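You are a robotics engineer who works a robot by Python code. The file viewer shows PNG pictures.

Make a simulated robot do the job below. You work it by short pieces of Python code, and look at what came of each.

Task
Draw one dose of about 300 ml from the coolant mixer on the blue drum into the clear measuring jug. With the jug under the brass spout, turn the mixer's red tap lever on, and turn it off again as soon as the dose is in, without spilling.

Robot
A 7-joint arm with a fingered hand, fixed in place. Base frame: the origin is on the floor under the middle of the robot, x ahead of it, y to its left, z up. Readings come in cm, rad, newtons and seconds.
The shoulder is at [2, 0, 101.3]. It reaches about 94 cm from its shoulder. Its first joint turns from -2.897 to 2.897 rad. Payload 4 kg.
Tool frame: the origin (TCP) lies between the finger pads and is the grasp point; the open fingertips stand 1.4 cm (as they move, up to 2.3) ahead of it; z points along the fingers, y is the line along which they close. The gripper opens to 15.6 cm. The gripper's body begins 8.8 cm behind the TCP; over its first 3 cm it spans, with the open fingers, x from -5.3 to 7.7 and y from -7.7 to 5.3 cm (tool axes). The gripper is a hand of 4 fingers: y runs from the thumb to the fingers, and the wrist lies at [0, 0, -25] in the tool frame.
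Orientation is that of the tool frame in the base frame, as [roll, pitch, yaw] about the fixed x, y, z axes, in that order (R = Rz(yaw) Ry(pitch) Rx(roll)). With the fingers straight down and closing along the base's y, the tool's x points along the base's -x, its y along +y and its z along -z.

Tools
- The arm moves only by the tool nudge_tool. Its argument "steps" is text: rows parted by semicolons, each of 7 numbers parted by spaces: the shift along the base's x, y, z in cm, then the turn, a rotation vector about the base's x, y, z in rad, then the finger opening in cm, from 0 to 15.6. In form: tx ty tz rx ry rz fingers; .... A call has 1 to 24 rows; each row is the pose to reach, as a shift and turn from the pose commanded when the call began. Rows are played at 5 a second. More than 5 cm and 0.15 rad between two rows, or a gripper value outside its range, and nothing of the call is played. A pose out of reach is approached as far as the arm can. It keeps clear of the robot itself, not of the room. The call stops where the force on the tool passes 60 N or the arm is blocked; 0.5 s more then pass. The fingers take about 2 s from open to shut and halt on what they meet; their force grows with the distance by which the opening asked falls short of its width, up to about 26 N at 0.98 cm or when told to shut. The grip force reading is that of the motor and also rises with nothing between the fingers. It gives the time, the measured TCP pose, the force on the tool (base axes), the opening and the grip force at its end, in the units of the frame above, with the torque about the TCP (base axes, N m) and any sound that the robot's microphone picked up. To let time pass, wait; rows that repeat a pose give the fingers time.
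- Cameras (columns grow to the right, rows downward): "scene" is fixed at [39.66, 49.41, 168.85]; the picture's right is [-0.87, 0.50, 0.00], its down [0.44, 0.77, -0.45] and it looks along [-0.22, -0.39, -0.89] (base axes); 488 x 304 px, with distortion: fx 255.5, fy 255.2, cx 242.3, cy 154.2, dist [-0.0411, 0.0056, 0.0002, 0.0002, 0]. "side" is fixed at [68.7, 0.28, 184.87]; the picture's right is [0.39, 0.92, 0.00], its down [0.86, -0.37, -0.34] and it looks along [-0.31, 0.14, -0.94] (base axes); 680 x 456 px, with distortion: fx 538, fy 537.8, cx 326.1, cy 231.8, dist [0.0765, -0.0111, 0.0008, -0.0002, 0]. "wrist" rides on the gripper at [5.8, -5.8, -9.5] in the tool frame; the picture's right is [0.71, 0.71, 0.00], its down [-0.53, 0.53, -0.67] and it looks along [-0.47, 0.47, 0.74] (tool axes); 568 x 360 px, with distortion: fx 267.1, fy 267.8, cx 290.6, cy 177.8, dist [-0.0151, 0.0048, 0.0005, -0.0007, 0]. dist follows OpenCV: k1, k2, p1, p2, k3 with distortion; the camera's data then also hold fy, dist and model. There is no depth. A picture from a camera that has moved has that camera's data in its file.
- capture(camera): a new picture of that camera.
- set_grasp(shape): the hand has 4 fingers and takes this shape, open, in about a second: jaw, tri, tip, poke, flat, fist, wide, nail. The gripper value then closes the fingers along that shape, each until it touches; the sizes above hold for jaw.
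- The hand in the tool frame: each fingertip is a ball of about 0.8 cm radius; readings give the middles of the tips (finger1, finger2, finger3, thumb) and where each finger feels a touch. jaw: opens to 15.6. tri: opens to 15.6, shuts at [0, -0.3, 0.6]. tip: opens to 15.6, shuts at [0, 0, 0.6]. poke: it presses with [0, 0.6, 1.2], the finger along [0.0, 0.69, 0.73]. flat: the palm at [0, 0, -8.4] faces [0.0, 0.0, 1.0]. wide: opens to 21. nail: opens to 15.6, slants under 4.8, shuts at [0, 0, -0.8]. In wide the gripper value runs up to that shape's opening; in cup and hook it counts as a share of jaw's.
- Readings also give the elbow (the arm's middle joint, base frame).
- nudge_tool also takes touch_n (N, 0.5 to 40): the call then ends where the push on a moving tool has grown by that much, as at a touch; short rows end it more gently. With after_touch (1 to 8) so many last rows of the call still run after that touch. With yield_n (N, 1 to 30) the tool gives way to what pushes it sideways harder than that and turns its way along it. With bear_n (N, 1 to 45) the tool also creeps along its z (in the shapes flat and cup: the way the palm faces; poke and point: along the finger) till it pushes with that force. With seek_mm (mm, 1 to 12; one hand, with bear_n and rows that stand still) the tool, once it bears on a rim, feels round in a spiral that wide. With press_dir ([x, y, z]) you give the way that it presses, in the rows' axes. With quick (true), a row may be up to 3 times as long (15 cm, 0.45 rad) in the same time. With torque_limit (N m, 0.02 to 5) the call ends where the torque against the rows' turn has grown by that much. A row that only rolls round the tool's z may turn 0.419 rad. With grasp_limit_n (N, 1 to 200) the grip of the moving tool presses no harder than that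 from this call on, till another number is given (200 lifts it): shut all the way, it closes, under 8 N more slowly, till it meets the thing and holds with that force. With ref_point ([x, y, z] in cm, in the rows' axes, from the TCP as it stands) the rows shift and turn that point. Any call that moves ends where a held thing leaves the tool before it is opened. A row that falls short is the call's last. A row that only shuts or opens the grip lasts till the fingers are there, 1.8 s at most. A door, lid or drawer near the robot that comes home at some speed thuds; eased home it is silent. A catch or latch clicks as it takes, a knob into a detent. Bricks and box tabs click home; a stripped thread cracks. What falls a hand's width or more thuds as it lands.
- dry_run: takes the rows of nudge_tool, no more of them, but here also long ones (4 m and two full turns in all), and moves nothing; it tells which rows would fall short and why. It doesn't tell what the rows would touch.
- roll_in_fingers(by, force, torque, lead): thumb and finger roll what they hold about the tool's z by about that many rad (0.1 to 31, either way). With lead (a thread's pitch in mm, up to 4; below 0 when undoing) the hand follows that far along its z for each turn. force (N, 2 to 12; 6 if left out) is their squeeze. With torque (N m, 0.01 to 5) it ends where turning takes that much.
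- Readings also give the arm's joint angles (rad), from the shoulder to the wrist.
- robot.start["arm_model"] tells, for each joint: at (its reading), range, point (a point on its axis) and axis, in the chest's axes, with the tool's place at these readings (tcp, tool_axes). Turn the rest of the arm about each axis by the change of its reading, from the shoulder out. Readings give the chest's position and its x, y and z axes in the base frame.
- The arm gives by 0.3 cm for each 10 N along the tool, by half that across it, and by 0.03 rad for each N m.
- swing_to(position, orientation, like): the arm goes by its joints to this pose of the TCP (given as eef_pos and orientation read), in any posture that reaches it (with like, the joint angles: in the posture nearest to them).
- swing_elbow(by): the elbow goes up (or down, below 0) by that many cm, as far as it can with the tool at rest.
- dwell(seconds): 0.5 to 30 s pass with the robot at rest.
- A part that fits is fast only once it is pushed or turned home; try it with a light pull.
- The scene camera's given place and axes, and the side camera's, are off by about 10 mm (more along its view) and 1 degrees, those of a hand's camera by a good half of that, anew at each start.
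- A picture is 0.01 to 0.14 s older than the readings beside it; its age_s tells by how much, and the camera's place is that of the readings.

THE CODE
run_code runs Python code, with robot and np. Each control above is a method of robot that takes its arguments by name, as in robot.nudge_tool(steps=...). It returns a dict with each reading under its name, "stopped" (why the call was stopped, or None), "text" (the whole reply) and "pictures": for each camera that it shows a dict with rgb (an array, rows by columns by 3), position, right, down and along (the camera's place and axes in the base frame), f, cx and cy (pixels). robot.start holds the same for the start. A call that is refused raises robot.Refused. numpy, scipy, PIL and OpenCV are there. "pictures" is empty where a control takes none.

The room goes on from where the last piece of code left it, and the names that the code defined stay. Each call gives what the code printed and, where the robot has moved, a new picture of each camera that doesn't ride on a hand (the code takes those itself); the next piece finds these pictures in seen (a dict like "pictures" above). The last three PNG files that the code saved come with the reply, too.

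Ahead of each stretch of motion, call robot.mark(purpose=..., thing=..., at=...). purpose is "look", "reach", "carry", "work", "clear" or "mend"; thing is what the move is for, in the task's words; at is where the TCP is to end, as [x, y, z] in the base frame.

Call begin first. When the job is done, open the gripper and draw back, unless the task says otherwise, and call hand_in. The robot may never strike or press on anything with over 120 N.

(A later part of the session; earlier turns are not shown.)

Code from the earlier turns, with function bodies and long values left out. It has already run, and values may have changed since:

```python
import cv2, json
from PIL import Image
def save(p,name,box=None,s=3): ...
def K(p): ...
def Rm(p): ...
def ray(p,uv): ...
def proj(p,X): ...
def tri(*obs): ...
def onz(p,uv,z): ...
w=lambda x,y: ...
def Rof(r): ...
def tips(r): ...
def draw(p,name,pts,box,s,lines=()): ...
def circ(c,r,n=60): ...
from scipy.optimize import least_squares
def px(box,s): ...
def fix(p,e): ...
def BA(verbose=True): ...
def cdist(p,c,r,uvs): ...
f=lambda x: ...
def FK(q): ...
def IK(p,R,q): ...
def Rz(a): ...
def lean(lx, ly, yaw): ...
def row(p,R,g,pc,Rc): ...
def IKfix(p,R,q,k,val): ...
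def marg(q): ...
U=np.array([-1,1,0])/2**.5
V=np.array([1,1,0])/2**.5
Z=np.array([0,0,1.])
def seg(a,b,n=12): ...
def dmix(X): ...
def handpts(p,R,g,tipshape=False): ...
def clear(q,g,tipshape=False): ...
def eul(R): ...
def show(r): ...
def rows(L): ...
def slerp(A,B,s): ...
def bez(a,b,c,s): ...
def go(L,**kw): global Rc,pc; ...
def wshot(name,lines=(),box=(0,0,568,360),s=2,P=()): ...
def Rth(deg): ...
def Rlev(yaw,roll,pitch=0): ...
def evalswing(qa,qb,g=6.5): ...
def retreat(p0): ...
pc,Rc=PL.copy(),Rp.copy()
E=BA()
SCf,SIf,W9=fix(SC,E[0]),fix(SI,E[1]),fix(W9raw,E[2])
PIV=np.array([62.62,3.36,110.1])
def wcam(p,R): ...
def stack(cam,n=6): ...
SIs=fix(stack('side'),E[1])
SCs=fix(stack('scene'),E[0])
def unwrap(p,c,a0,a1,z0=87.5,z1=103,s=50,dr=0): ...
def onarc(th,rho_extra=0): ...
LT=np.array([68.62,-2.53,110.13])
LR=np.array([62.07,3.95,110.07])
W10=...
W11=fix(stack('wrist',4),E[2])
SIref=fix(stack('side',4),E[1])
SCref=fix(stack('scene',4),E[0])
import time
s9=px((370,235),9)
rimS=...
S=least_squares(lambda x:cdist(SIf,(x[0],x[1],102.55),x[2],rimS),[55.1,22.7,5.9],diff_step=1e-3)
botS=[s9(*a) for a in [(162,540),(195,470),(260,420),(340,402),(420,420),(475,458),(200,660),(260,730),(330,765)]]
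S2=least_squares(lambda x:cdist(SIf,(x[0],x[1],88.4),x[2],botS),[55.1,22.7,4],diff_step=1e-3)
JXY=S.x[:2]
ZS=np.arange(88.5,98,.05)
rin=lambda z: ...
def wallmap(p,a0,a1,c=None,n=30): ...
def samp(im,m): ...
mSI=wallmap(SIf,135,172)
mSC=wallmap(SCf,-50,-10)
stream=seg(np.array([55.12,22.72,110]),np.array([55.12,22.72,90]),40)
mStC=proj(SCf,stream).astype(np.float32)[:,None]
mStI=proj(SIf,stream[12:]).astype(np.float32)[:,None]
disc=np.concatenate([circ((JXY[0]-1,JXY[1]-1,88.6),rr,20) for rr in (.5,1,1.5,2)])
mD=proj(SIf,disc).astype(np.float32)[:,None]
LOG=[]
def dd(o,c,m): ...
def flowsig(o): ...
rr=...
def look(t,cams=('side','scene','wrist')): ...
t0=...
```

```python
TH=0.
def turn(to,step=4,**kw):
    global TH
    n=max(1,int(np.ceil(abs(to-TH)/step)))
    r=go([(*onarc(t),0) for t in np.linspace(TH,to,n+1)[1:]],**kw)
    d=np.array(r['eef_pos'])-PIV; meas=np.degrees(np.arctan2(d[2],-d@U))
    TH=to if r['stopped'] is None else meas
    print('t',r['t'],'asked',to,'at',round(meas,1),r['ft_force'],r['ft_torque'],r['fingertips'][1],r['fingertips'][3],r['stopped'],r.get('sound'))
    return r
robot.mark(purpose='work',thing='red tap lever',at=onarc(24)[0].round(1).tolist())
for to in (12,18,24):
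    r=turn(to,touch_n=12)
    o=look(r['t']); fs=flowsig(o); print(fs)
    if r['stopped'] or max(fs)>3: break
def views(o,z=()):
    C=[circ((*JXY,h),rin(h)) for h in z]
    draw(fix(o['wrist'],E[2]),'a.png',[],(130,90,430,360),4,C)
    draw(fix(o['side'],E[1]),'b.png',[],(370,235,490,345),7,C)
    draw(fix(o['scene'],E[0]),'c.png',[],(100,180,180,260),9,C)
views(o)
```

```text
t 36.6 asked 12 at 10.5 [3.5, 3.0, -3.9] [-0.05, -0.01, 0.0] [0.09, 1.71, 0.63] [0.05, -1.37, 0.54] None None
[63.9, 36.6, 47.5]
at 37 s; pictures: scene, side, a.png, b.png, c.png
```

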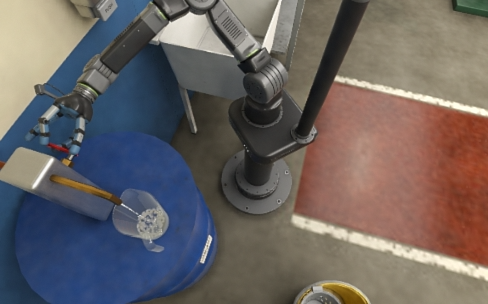

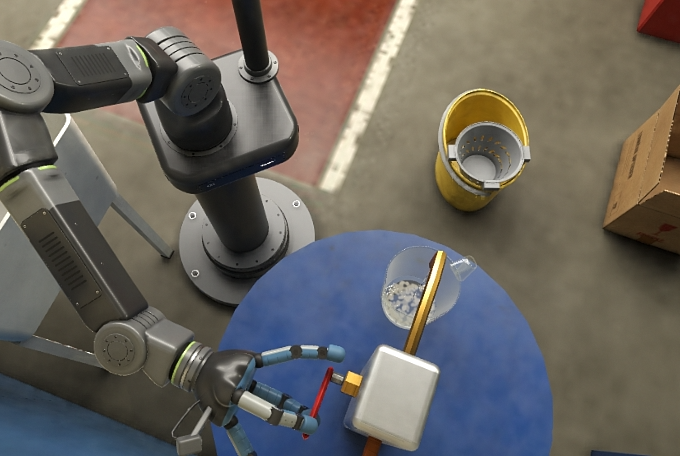

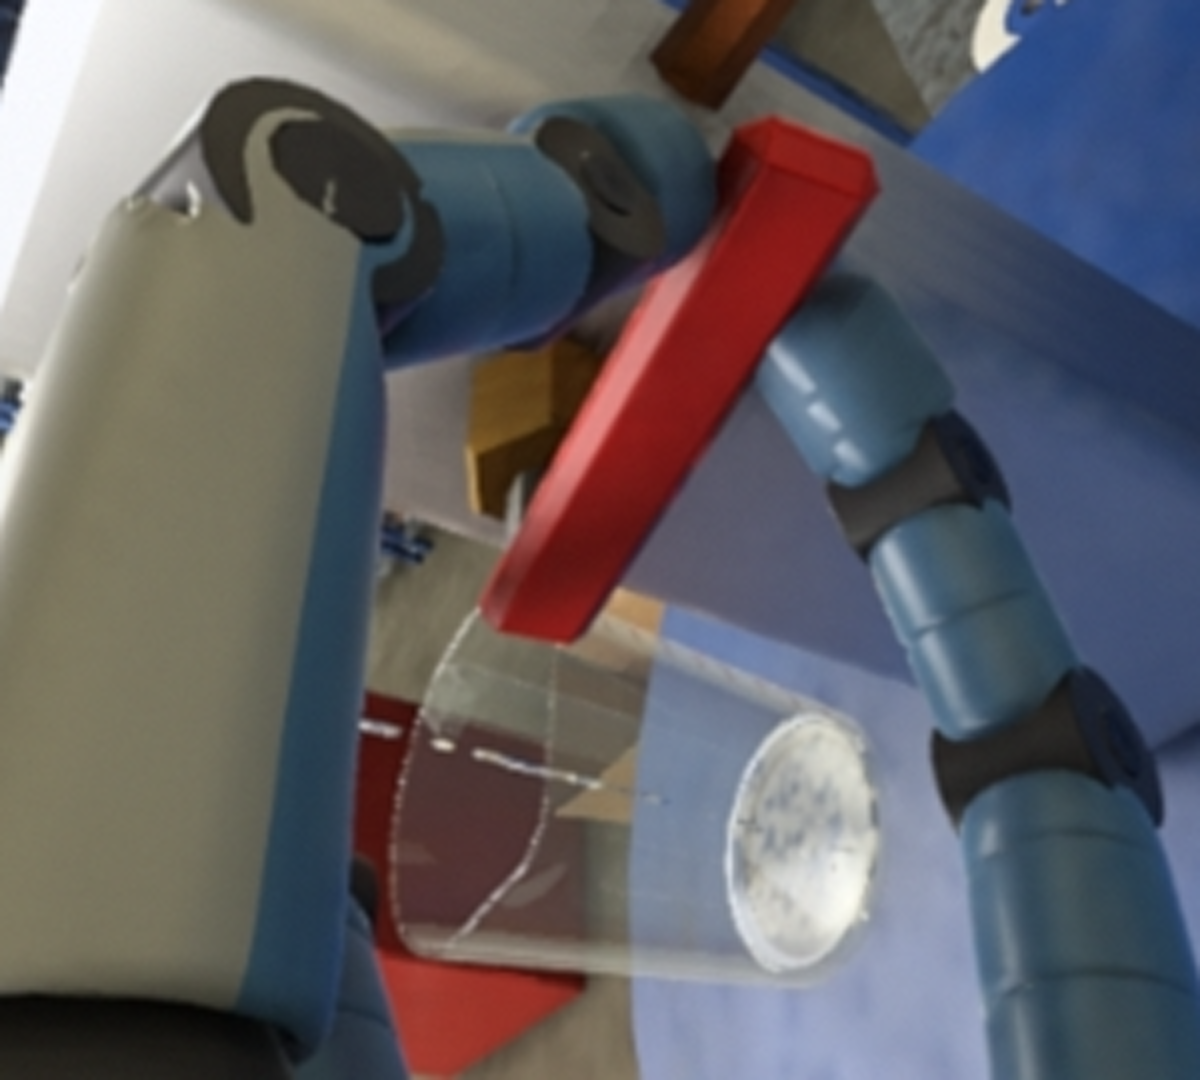

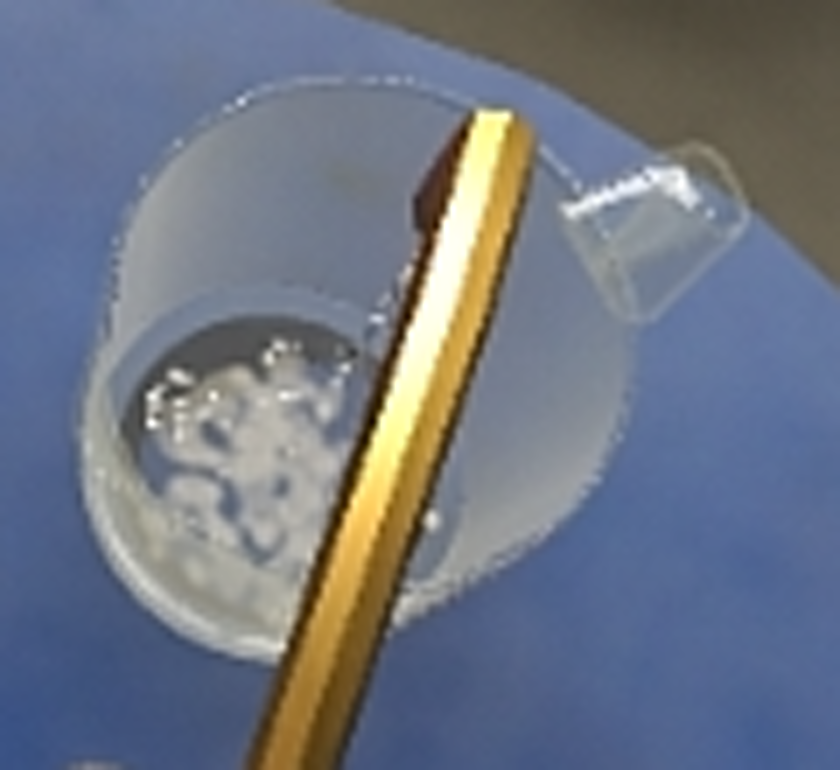

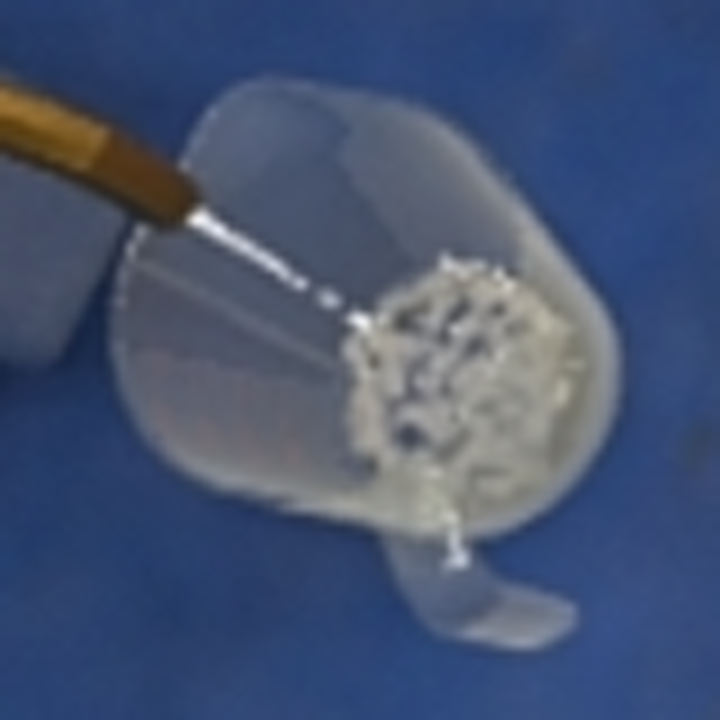

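```python
W12=fix(LOG[-1]['wrist'],E[2]); Wref=W12['rgb'].astype(np.float32)
mW=wallmap(W12,75,135)
vol=lambda z:np.interp(z,[88.45,90.25,91.95,93.5,95,96.35,97.7],[0,125,250,375,500,625,750])
def edge(d,lo=88.6):
    d=np.convolve(np.pad(d,2,'edge'),np.ones(5)/5,'valid'); i0=np.searchsorted(ZS,lo); mx=d[i0:].max(); base=np.median(d[-20:])
    if mx-base<12: return 88.45
    j=np.where(d>base+.5*(mx-base))[0].max(); return float(ZS[j])
def levels(o):
    a=edge(np.median(dd(o,'side',mSI),1)); b=edge(np.median(dd(o,'scene',mSC),1))
    c=edge(np.median(np.abs(samp(o['wrist']['rgb'],mW)-samp(Wref,mW))[...,0],1),89.2)
    return np.array([a,b,c])
for i in range(3):
    r=robot.dwell(seconds=.5 if i==0 else 1); o=look(r['t']); lv=levels(o); print(r['t'],lv.round(2),vol(lv).round(),r['eef_pos'],r['ft_force'])
    if np.median(vol(lv))>200:
        turn(0,touch_n=12); break
    if np.median(vol(lv))>110: break
views(o,[float(np.median(lv))])
```

```text
40.5 [89.15 89.15 88.45] [49. 49.  0.] [66.79, -1.55, 111.29] [2.9, 2.1, -4.2]
41.9 [89.2  89.15 88.45] [52. 49.  0.] [66.78, -1.56, 111.29] [2.8, 2.1, -5.7]
43.2 [89.25 89.25 89.3 ] [56. 56. 59.] [66.78, -1.56, 111.29] [2.7, 2.0, -4.5]
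at 44 s; pictures: scene, side, a.png, b.png, c.png
```

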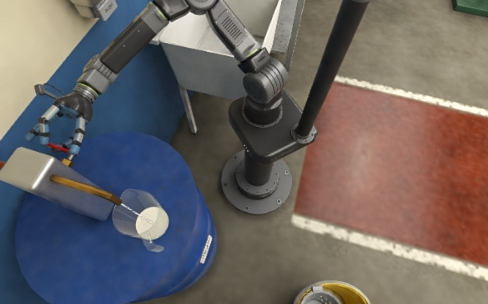

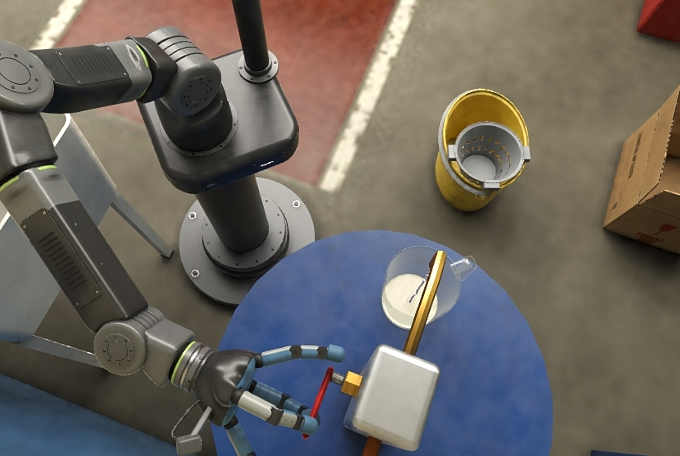

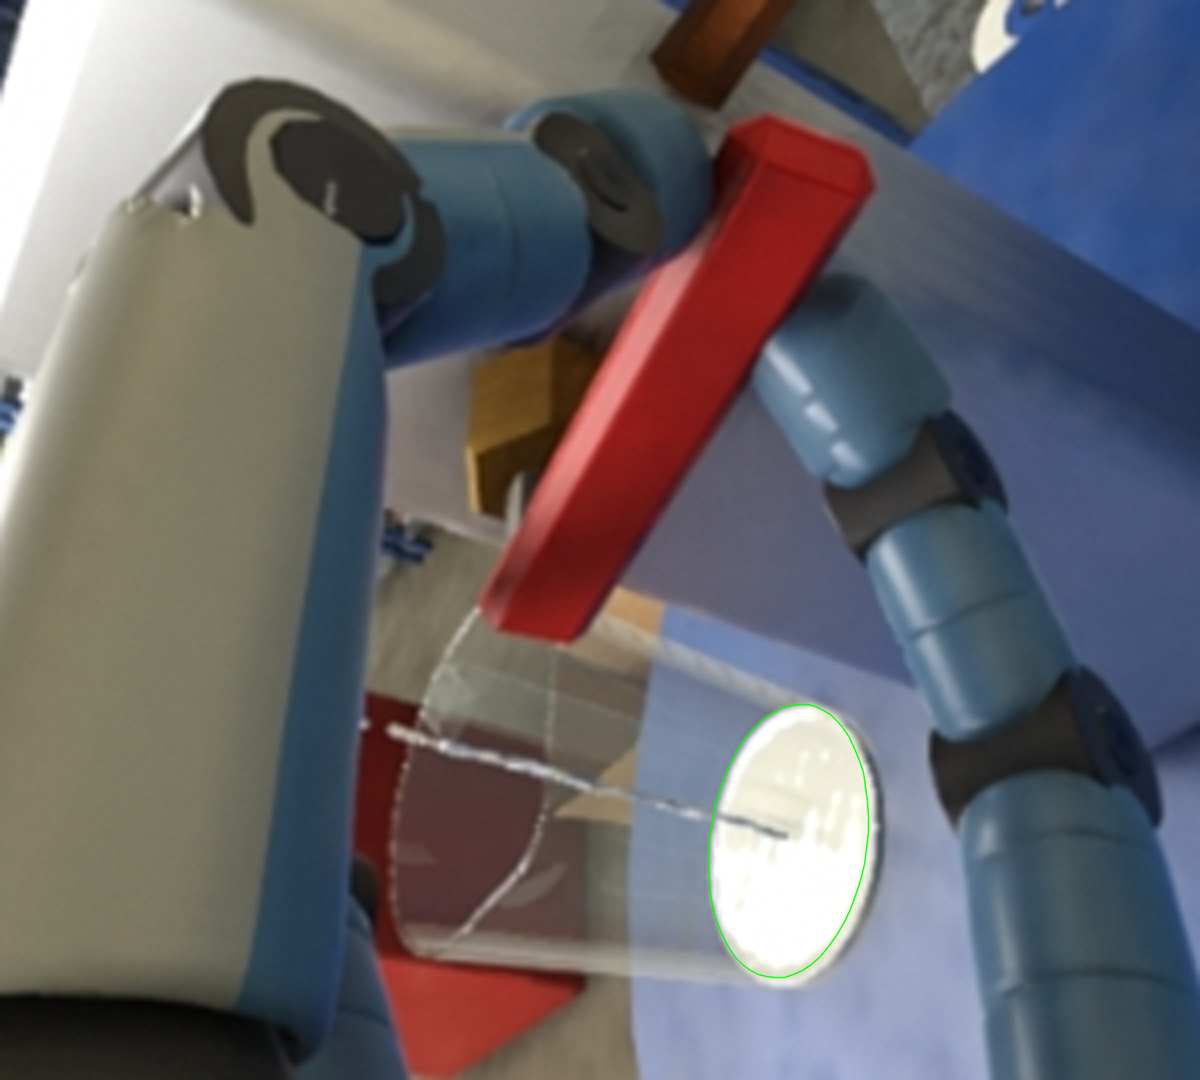

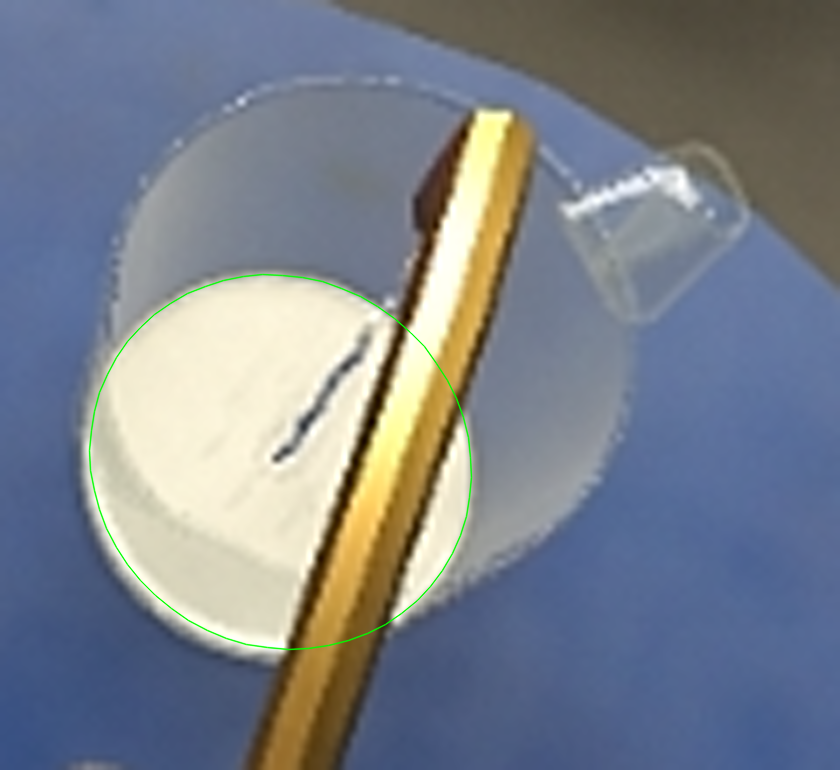

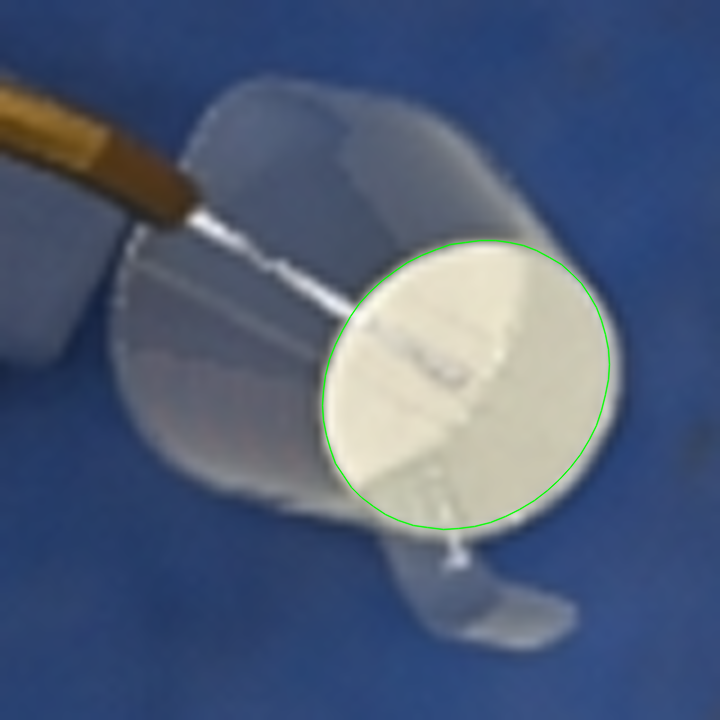

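```python
def edge2(D):
    out=[]
    for d in D.T:
        base=np.median(d[-25:]); mx=np.percentile(d[:12],80) if False else d.max()
        if mx-base<30: continue
        h=base+.5*(mx-base); j=np.where(d>h)[0].max()
        if j+1<len(d): out.append(ZS[j]+.05*(d[j]-h)/(d[j]-d[j+1]))
    if len(out)<5: return np.nan
    out=np.sort(out); k=len(out)//5; return float(out[k:len(out)-k].mean())
def levels(o):
    a=edge2(dd(o,'side',mSI)); b=edge2(dd(o,'scene',mSC))
    Wc=fix(o['wrist'],E[2]); im=samp(Wc['rgb'],wallmap(Wc,75,135))[...,0]
    im=im[:len(ZS)]; 
    out=[]
    for d in im.T:
        w=np.where(d>225)[0]
        if len(w)==0 or w[0]>12: continue
        j=w[0]
        while j+1<len(d) and d[j+1]>190: j+=1
        seg_=d[j:j+20]
        if len(seg_)<20: continue
        base=seg_[10:].mean(); h=(base+d[max(0,j-12):j+1].max())/2
        k=max(0,j-8)
        while k+1<len(d) and d[k+1]>h: k+=1
        if k+1<len(d): out.append(ZS[k]+.05*(d[k]-h)/max(1e-3,d[k]-d[k+1]))
    c=float(np.median(out)) if len(out)>4 else np.nan
    return np.array([a,b,c])
for i in range(5):
    r=robot.dwell(seconds=.5 if i==0 else 1.5); o=look(r['t']); lv=levels(o)
    if np.nanmedian(vol(lv))>160: break
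for o in LOG[-8:]: print(o['t'],levels(o).round(3))
views(o,[float(np.nanmedian(lv))])
```

```text
40.5 [89.161 89.141 88.904]
41.9 [89.242 89.167 89.027]
43.2 [89.29  89.266 89.088]
47.0 [89.471 89.47  89.306]
48.9 [89.546 89.59  89.443]
50.7 [89.683 89.687 89.525]
52.6 [89.816 89.822 89.601]
54.4 [89.896 89.899 89.719]
at 55 s; pictures: scene, side, a.png, b.png, c.png
```

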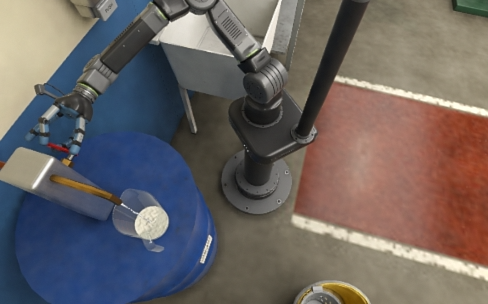

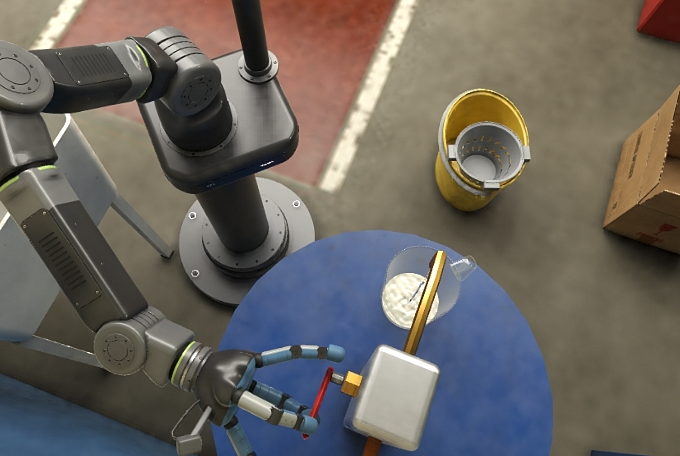

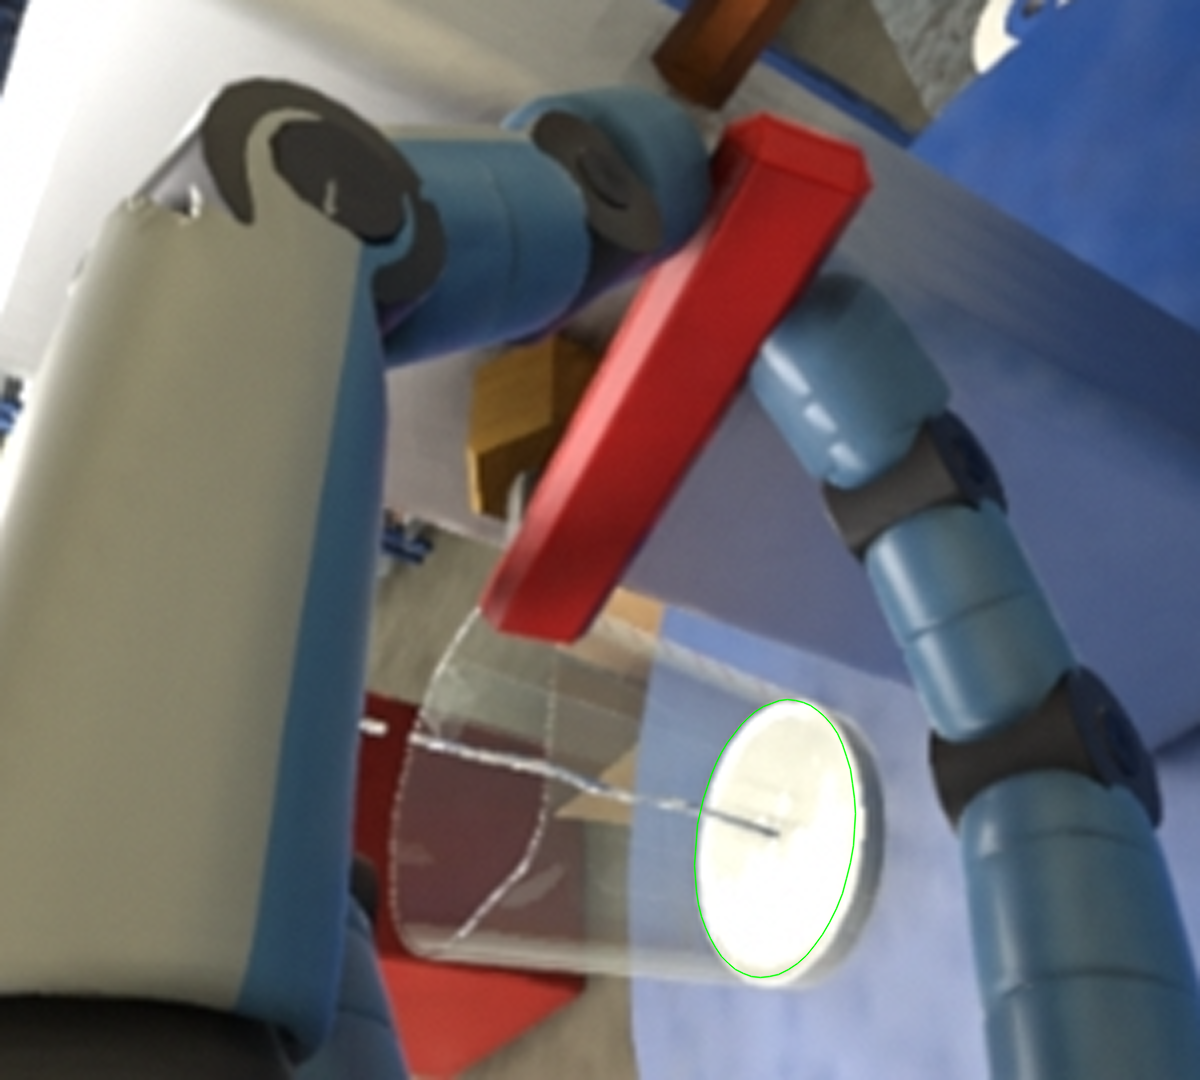

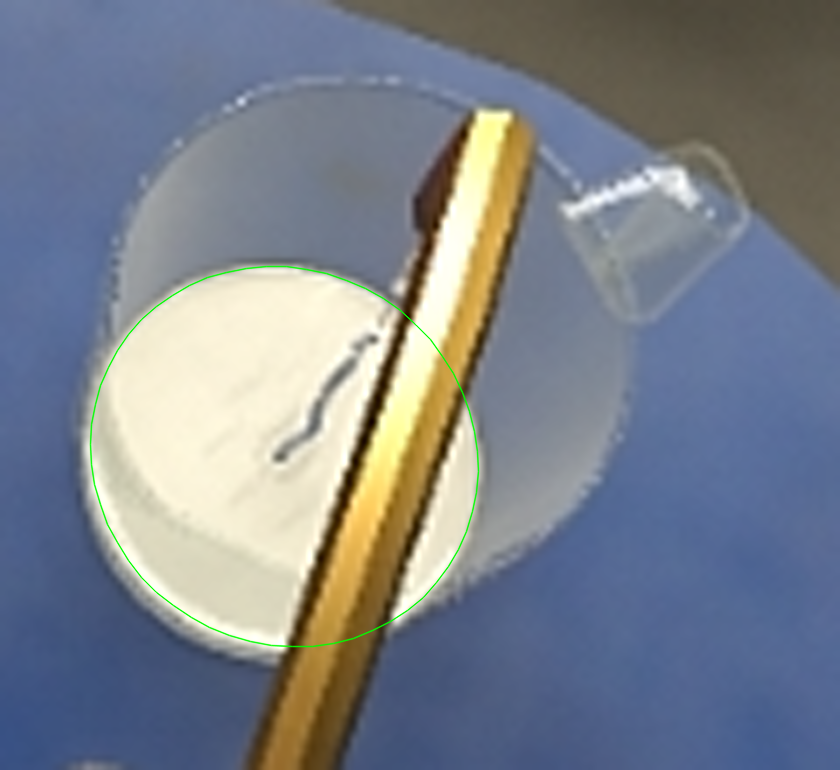

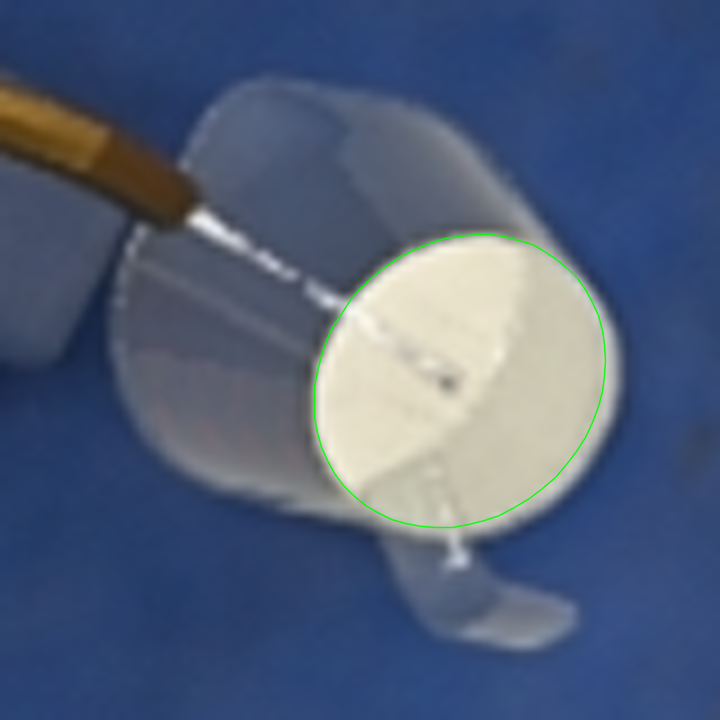

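```python
Z0=np.array([88.88,88.88,88.66])
def ml(lv):
    h=np.asarray(lv)-Z0[:len(lv)]; r0=4.80; r1=r0+h/14.4
    return np.pi*h*(r0*r0+r0*r1+r1*r1)/3
def quickV(t):
    o=look(t,('side','scene')); v=ml([edge2(dd(o,'side',mSI)),edge2(dd(o,'scene',mSC))]); return v
robot.mark(purpose='work',thing='red tap lever',at=onarc(23)[0].round(1).tolist())
r=turn(23,touch_n=14)
H=[]; LEAD=1.35; throttled=False
try:
    for i in range(70):
        r=robot.dwell(seconds=.5); v=quickV(r['t']); Vm=float(np.nanmean(v)); H.append((r['t']+.05,Vm))
        if not np.isfinite(Vm): print('gauge lost'); break
        A=np.array(H[-6:])
        if len(A)>=3: Q,b=np.polyfit(A[:,0]-A[-1,0],A[:,1],1); Vf=b
        else: Q,Vf=15.,Vm
        print(r['t'],v.round(),round(Q,1))
        left=(300-Vf)/max(Q,1)-LEAD
        if left<.75:
            if left>.05: time.sleep(left)
            break
finally:
    robot.mark(purpose='work',thing='red tap lever',at=onarc(0)[0].round(1).tolist())
    r=turn(-3.5,step=4.5,touch_n=16)
print(r['text'])
o=look(r['t']);lv=levels(o);print(lv,ml(lv),flowsig(o))
views(o,[92.56])
```

```text
t 56.2 asked 23 at 23.0 [-0.5, 1.3, -6.1] [-0.11, -0.11, 0.01] [-0.04, 1.69, 0.52] [0.03, -1.34, 0.54] None None
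56.8 [ 92. 101.] 15.0
57.6 [100. 108.] 15.0
58.3 [109. 108.] 8.1
59.1 [129. 120.] 11.7
59.8 [139. 139.] 14.0
60.6 [150. 142.] 13.9
61.3 [154. 152.] 14.3
62.1 [163. 164.] 14.0
62.8 [175. 175.] 12.9
63.6 [182. 183.] 11.9
64.3 [185. 188.] 11.5
65.1 [197. 202.] 11.6
65.9 [210. 200.] 10.7
66.7 [218. 222.] 11.2
67.5 [240. 230.] 13.5
68.2 [229. 237.] 12.8
69.0 [247. 240.] 11.7
69.7 [250. 258.] 11.9
70.5 [267. 273.] 12.2
71.2 [278. 277.] 12.9
t 73.3 asked -3.5 at -0.2 [-2.9, 2.0, 3.2] [-0.07, -0.27, 0.0] [0.12, 1.62, 0.5] [-0.11, -1.54, 0.54] None None
t: 73.3
eef_pos: [66.88, -1.52, 110.08]
orientation: [-1.624, 0.472, -0.841]
ft_force: [-2.9, 2.0, 3.2]
ft_torque: [-0.07, -0.27, 0.0]
grip_width: 1.87
grip_force: 13.3
shape: tip
fingertips: [[8.93, 0.03, 0.43], [0.12, 1.62, 0.5], [-8.92, -0.01, 0.42], [-0.11, -1.54, 0.54]]
touch: [-, [-0.1, 1.05, 0.43], -, [0.25, -1.03, 0.61]]
joint angles: [1.201, 0.808, 1.147, 1.7, 1.237, 0.668, 1.447]
elbow: [14.18, -21.58, 122.42]
joints allow a turn about the tool's z of: [1.571, -6.109]
chest position: [0.03, -0.03, 101.4]
chest axes: [[1.0, 0.0, 0.0001], [0.0, 1.0, 0.0], [-0.0001, 0.0, 1.0]]
[92.67349469 92.68755933 92.79719801] [289.92734439 291.06040486 317.74176609] [88.4, 120.6, 127.3]
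at 73 s; pictures: scene, side, a.png, b.png, c.png
```

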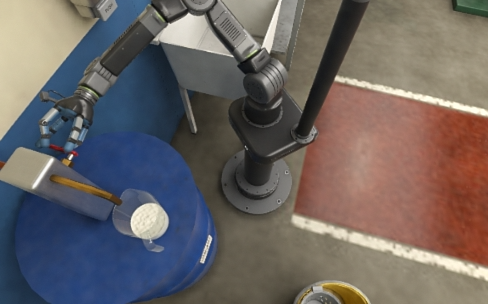

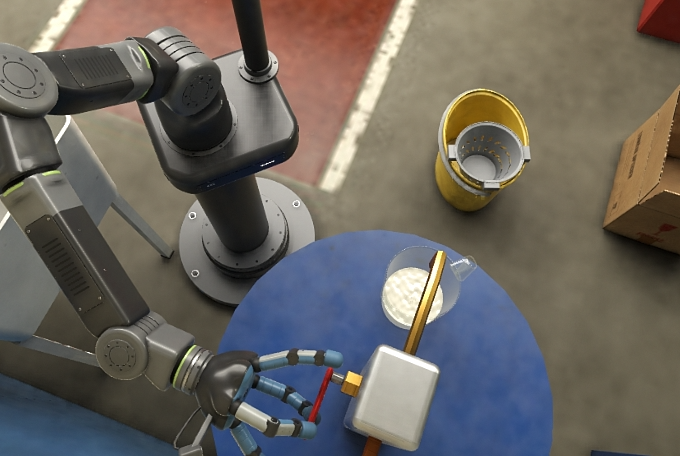

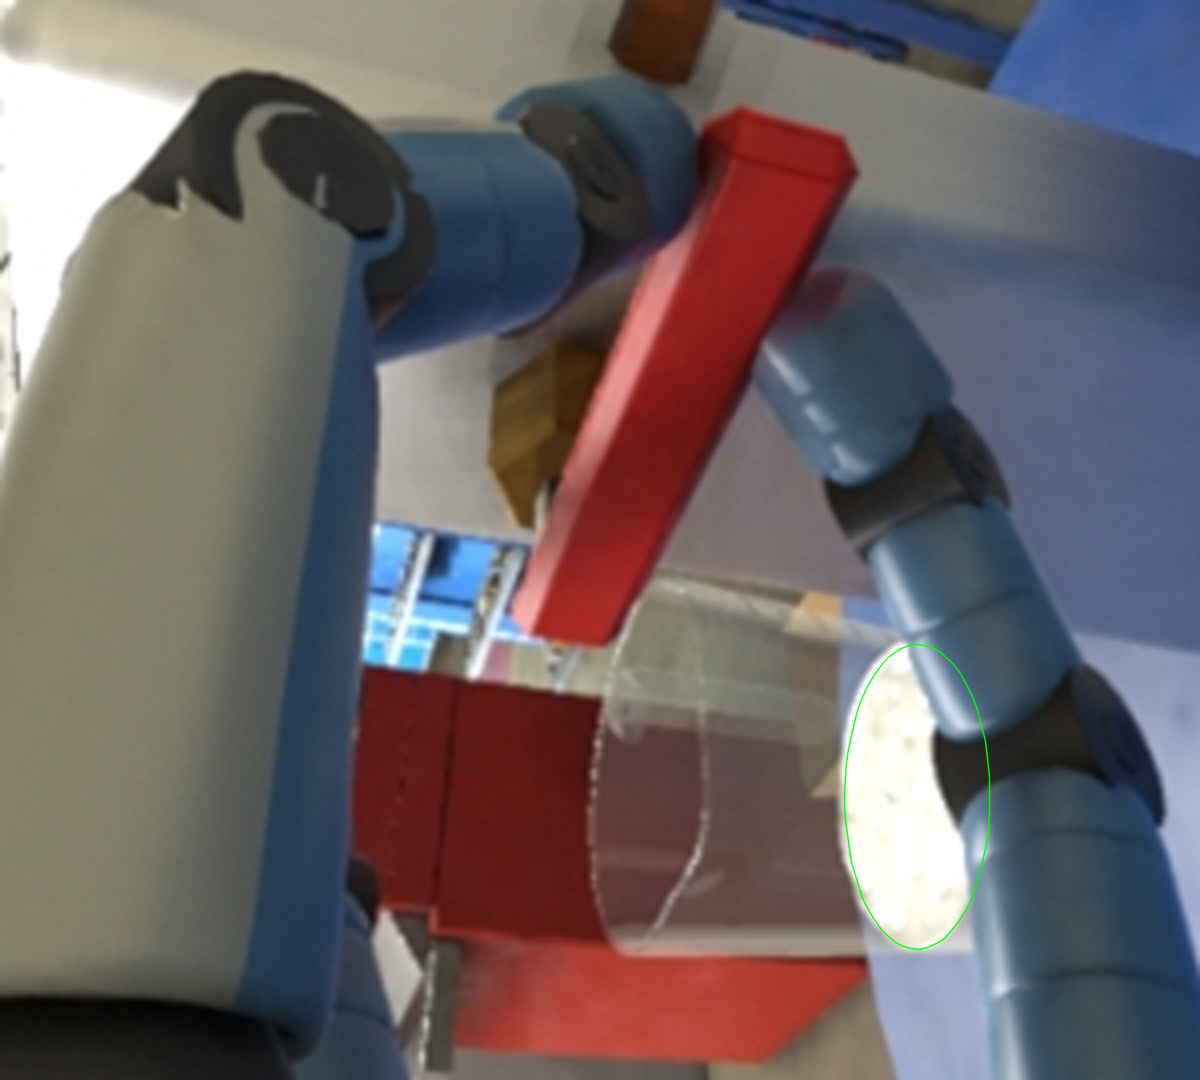

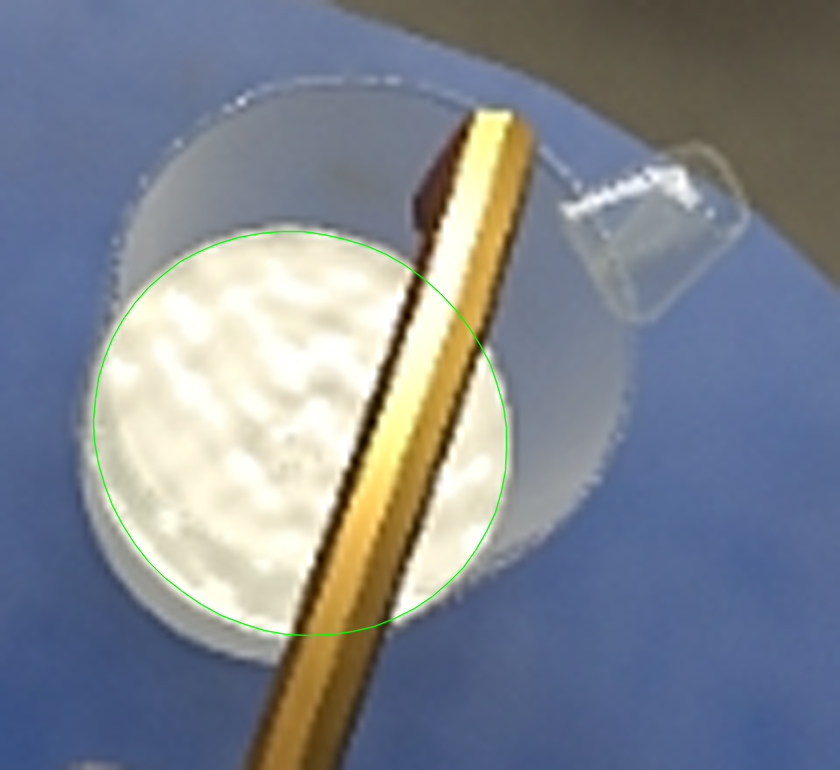

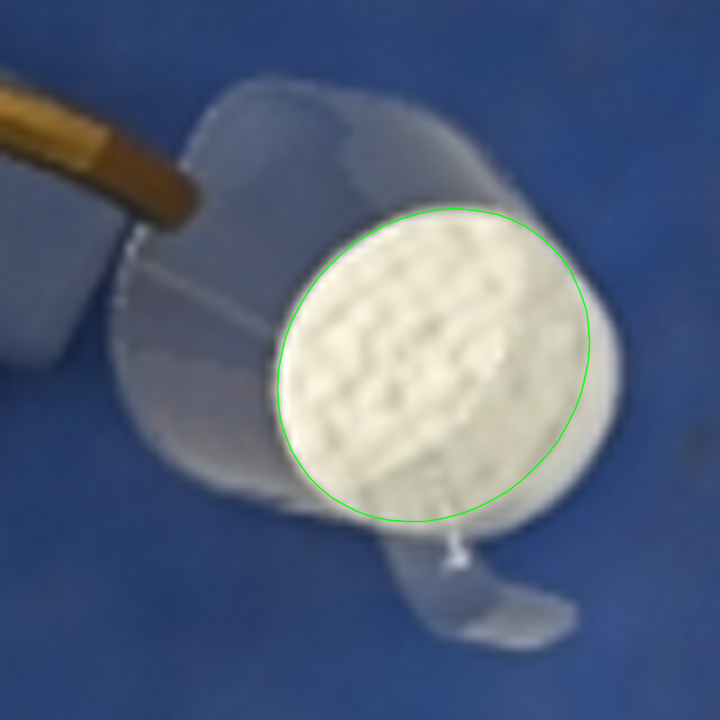

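```python
Wn=fix(stack('wrist',4),E[2]);SCn=fix(stack('scene',4),E[0]);SIn=fix(stack('side',4),E[1])
def leverangle(W):
    im=W['rgb'].astype(int); m=(im[...,0]>1.9*im[...,1])&(im[...,0]>90); m[:, :245]=0; m[248:]=0; m[:110]=0; m[:,360:]=0
    # lower edge of the lever, put on the lever's outer plane
    P=[]
    for y in list(range(140,154))+list(range(178,236)):
        xs=np.where(m[y])[0]
        if len(xs)<5: continue
        x=xs.max(); g=(im[y,x-2:x+4,0]-im[y,x-2:x+4,1]).astype(float); f=np.clip((g-g[-1])/max(1,g[0]-g[-1]),0,1); xe=x-2-.5+f.sum()
        o,d=ray(W,(xe,y)); t=((PIV-.2*V-o)@V)/(d@V); X=o+t*d-PIV; P.append((-X@U,X[2]))
    P=np.array(P); a,b=np.polyfit(P[:,0],P[:,1],1); return round(np.degrees(np.arctan(a)),2),round(b,2),round(a*7+b,2)
print('before grasp',leverangle(W10),'pinched',leverangle(W11),'now',leverangle(Wn))
def crop(p,b,s): return cv2.resize(p['rgb'][b[1]:b[3],b[0]:b[2]],None,fx=s,fy=s,interpolation=cv2.INTER_CUBIC)
Image.fromarray(np.vstack([np.hstack([crop(p,(35,130,85,170),10) for p in (SCs,SCn)]),np.hstack([crop(p,(295,360,345,445),10) for p in (SIs,SIn)])])).save('a.png')
o={'side':SIn,'scene':SCn};lv=[edge2(dd(o,'side',mSI)),edge2(dd(o,'scene',mSC))];print(lv,ml(lv))
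```

```text
before grasp (np.float64(0.5), np.float64(-0.81), np.float64(-0.75)) pinched (np.float64(0.39), np.float64(-0.85), np.float64(-0.8)) now (np.float64(0.86), np.float64(-0.77), np.float64(-0.67))
[92.66886905837077, 92.69035525541688] [289.55479486 291.28569951]
at 73 s; pictures: a.png
```

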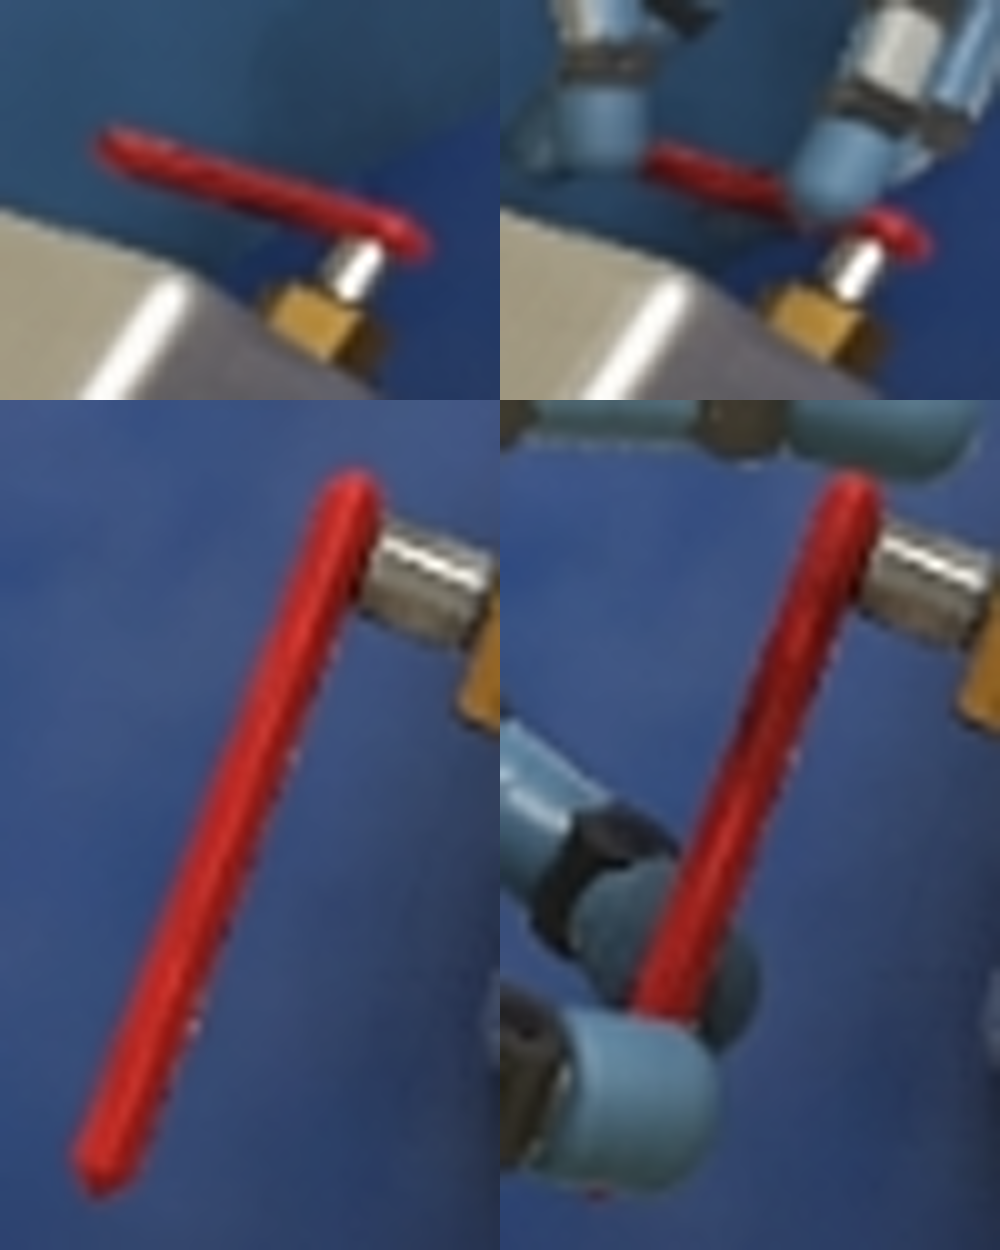

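```python
r=turn(-6.5,step=1,touch_n=4);print(r['text'])
W13=fix(robot.capture(camera='wrist')['pictures']['wrist'],E[2]);print(leverangle(W13))
p0,Rr=pc.copy(),Rc.copy()
END=np.array([57.5,-10.5,111.5]); Re=Rlev(39,-24,8)
robot.mark(purpose='clear',thing='red tap lever',at=END.tolist())
r=go([(p0,Rr,5)]);show(r)
p0=pc.copy()
L=[(bez(p0,p0-6*Rr[:,2],END,s),slerp(Rr,Re,s),min(15,5+12*s)) for s in (.05,.15,.3,.46,.62,.78,.92,1)]
r=go(L);show(r)
W14=fix(stack('wrist',3),E[2]);draw(W14,'a.png',[],(200,20,420,300),4,[circ((*JXY,92.56),rin(92.56)),np.array([LR+.8*Z,LT+.8*Z,LT-.8*Z,LR-.8*Z,LR+.8*Z])])
```

```text
t 74.6 asked -6.5 at -1.1 [-2.4, 2.3, 7.2] [-0.08, -0.35, -0.03] [0.08, 1.48, 0.49] [-0.02, -1.58, 0.61] None None
t: 74.6
eef_pos: [66.85, -1.58, 109.97]
orientation: [-1.625, 0.516, -0.844]
ft_force: [-2.4, 2.3, 7.2]
ft_torque: [-0.08, -0.35, -0.03]
grip_width: 1.9
grip_force: 14.3
shape: tip
fingertips: [[8.93, 0.03, 0.43], [0.08, 1.48, 0.49], [-8.92, -0.01, 0.42], [-0.02, -1.58, 0.61]]
touch: [-, [-0.05, 1.01, 0.41], -, [0.26, -1.23, 0.64]]
joint angles: [1.197, 0.803, 1.14, 1.7, 1.243, 0.675, 1.492]
elbow: [14.05, -21.55, 122.9]
joints allow a turn about the tool's z of: [1.571, -6.109]
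chest position: [0.02, -0.03, 101.4]
chest axes: [[1.0, 0.0, 0.0002], [0.0, 1.0, 0.0], [-0.0002, 0.0, 1.0]]
(np.float64(1.34), np.float64(-0.9), np.float64(-0.73))
{'t': 77.5, 'stopped': None, 'eef_pos': [66.9, -1.53, 110.22], 'orientation': [-1.622, 0.503, -0.845], 'ft_force': [-0.1, -0.2, -0.1], 'ft_torque': [0.02, 0.0, 0.02], 'grip_width': 5.09, 'grip_force': 0.1, 'fingertips': [[11.39, -0.02, -1.16], [-0.05, 3.32, 0.59], [-11.26, 0.01, -0.99], [0.01, -3.3, 0.54]], 'joint angles': [1.201, 0.803, 1.145, 1.7, 1.244, 0.672, 1.477], 'elbow': [14.05, -21.65, 122.64]}
{'t': 79.6, 'stopped': None, 'eef_pos': [57.7, -10.38, 111.38], 'orientation': [-1.726, 0.416, -0.95], 'ft_force': [-0.6, -1.6, 0.4], 'ft_torque': [-0.03, 0.03, -0.03], 'grip_width': 14.44, 'grip_force': 0.1, 'fingertips': [[11.45, 0.0, -1.15], [-0.03, 8.27, 0.61], [-11.48, 0.0, -1.13], [0.01, -8.27, 0.76]], 'joint angles': [1.655, 0.679, 1.333, 1.881, 1.063, 0.761, 1.573], 'elbow': [3.88, -21.34, 126.15]}
at 80 s; pictures: scene, side, a.png
```

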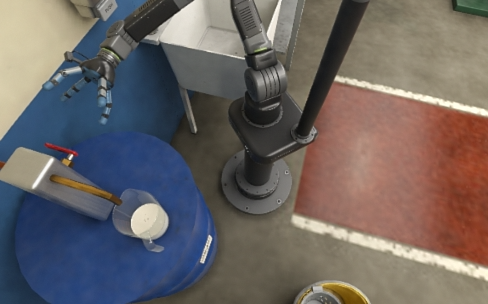

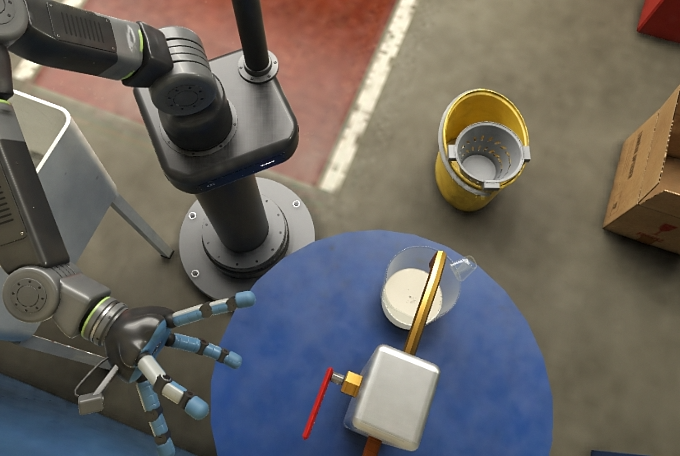

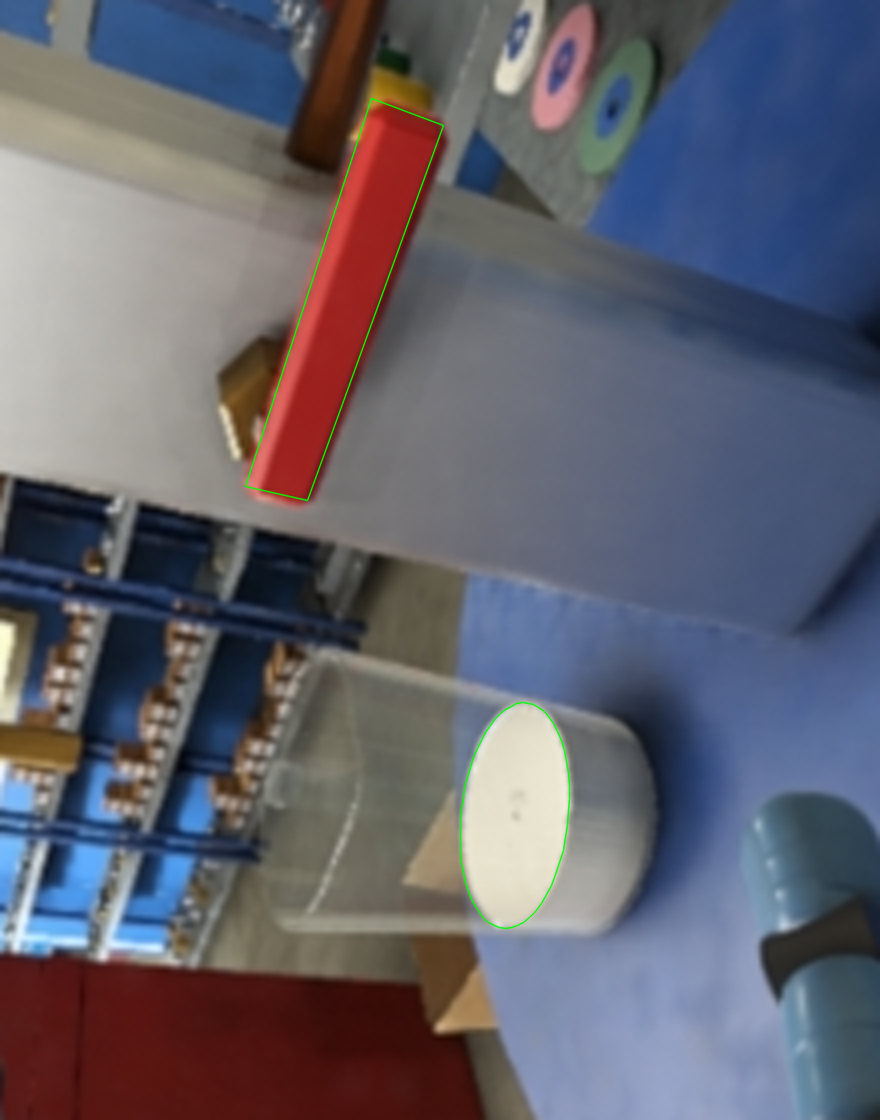

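```python
SIe=stack('side',3);SCe=stack('scene',3)
o={'side':SIe,'scene':SCe};lv=[edge2(dd(o,'side',mSI)),edge2(dd(o,'scene',mSC))];print(lv,ml(lv))
Image.fromarray(np.hstack([crop(p,(280,220,560,456),2.5) for p in (SIs,SIe)])).save('a.png')
Image.fromarray(np.hstack([crop(p,(10,125,225,304),3) for p in (SCs,SCe)])).save('b.png')
```

```text
[92.27995354384161, 92.52655401517768] [258.40019506 278.11578537]
at 80 s; pictures: a.png, b.png
```

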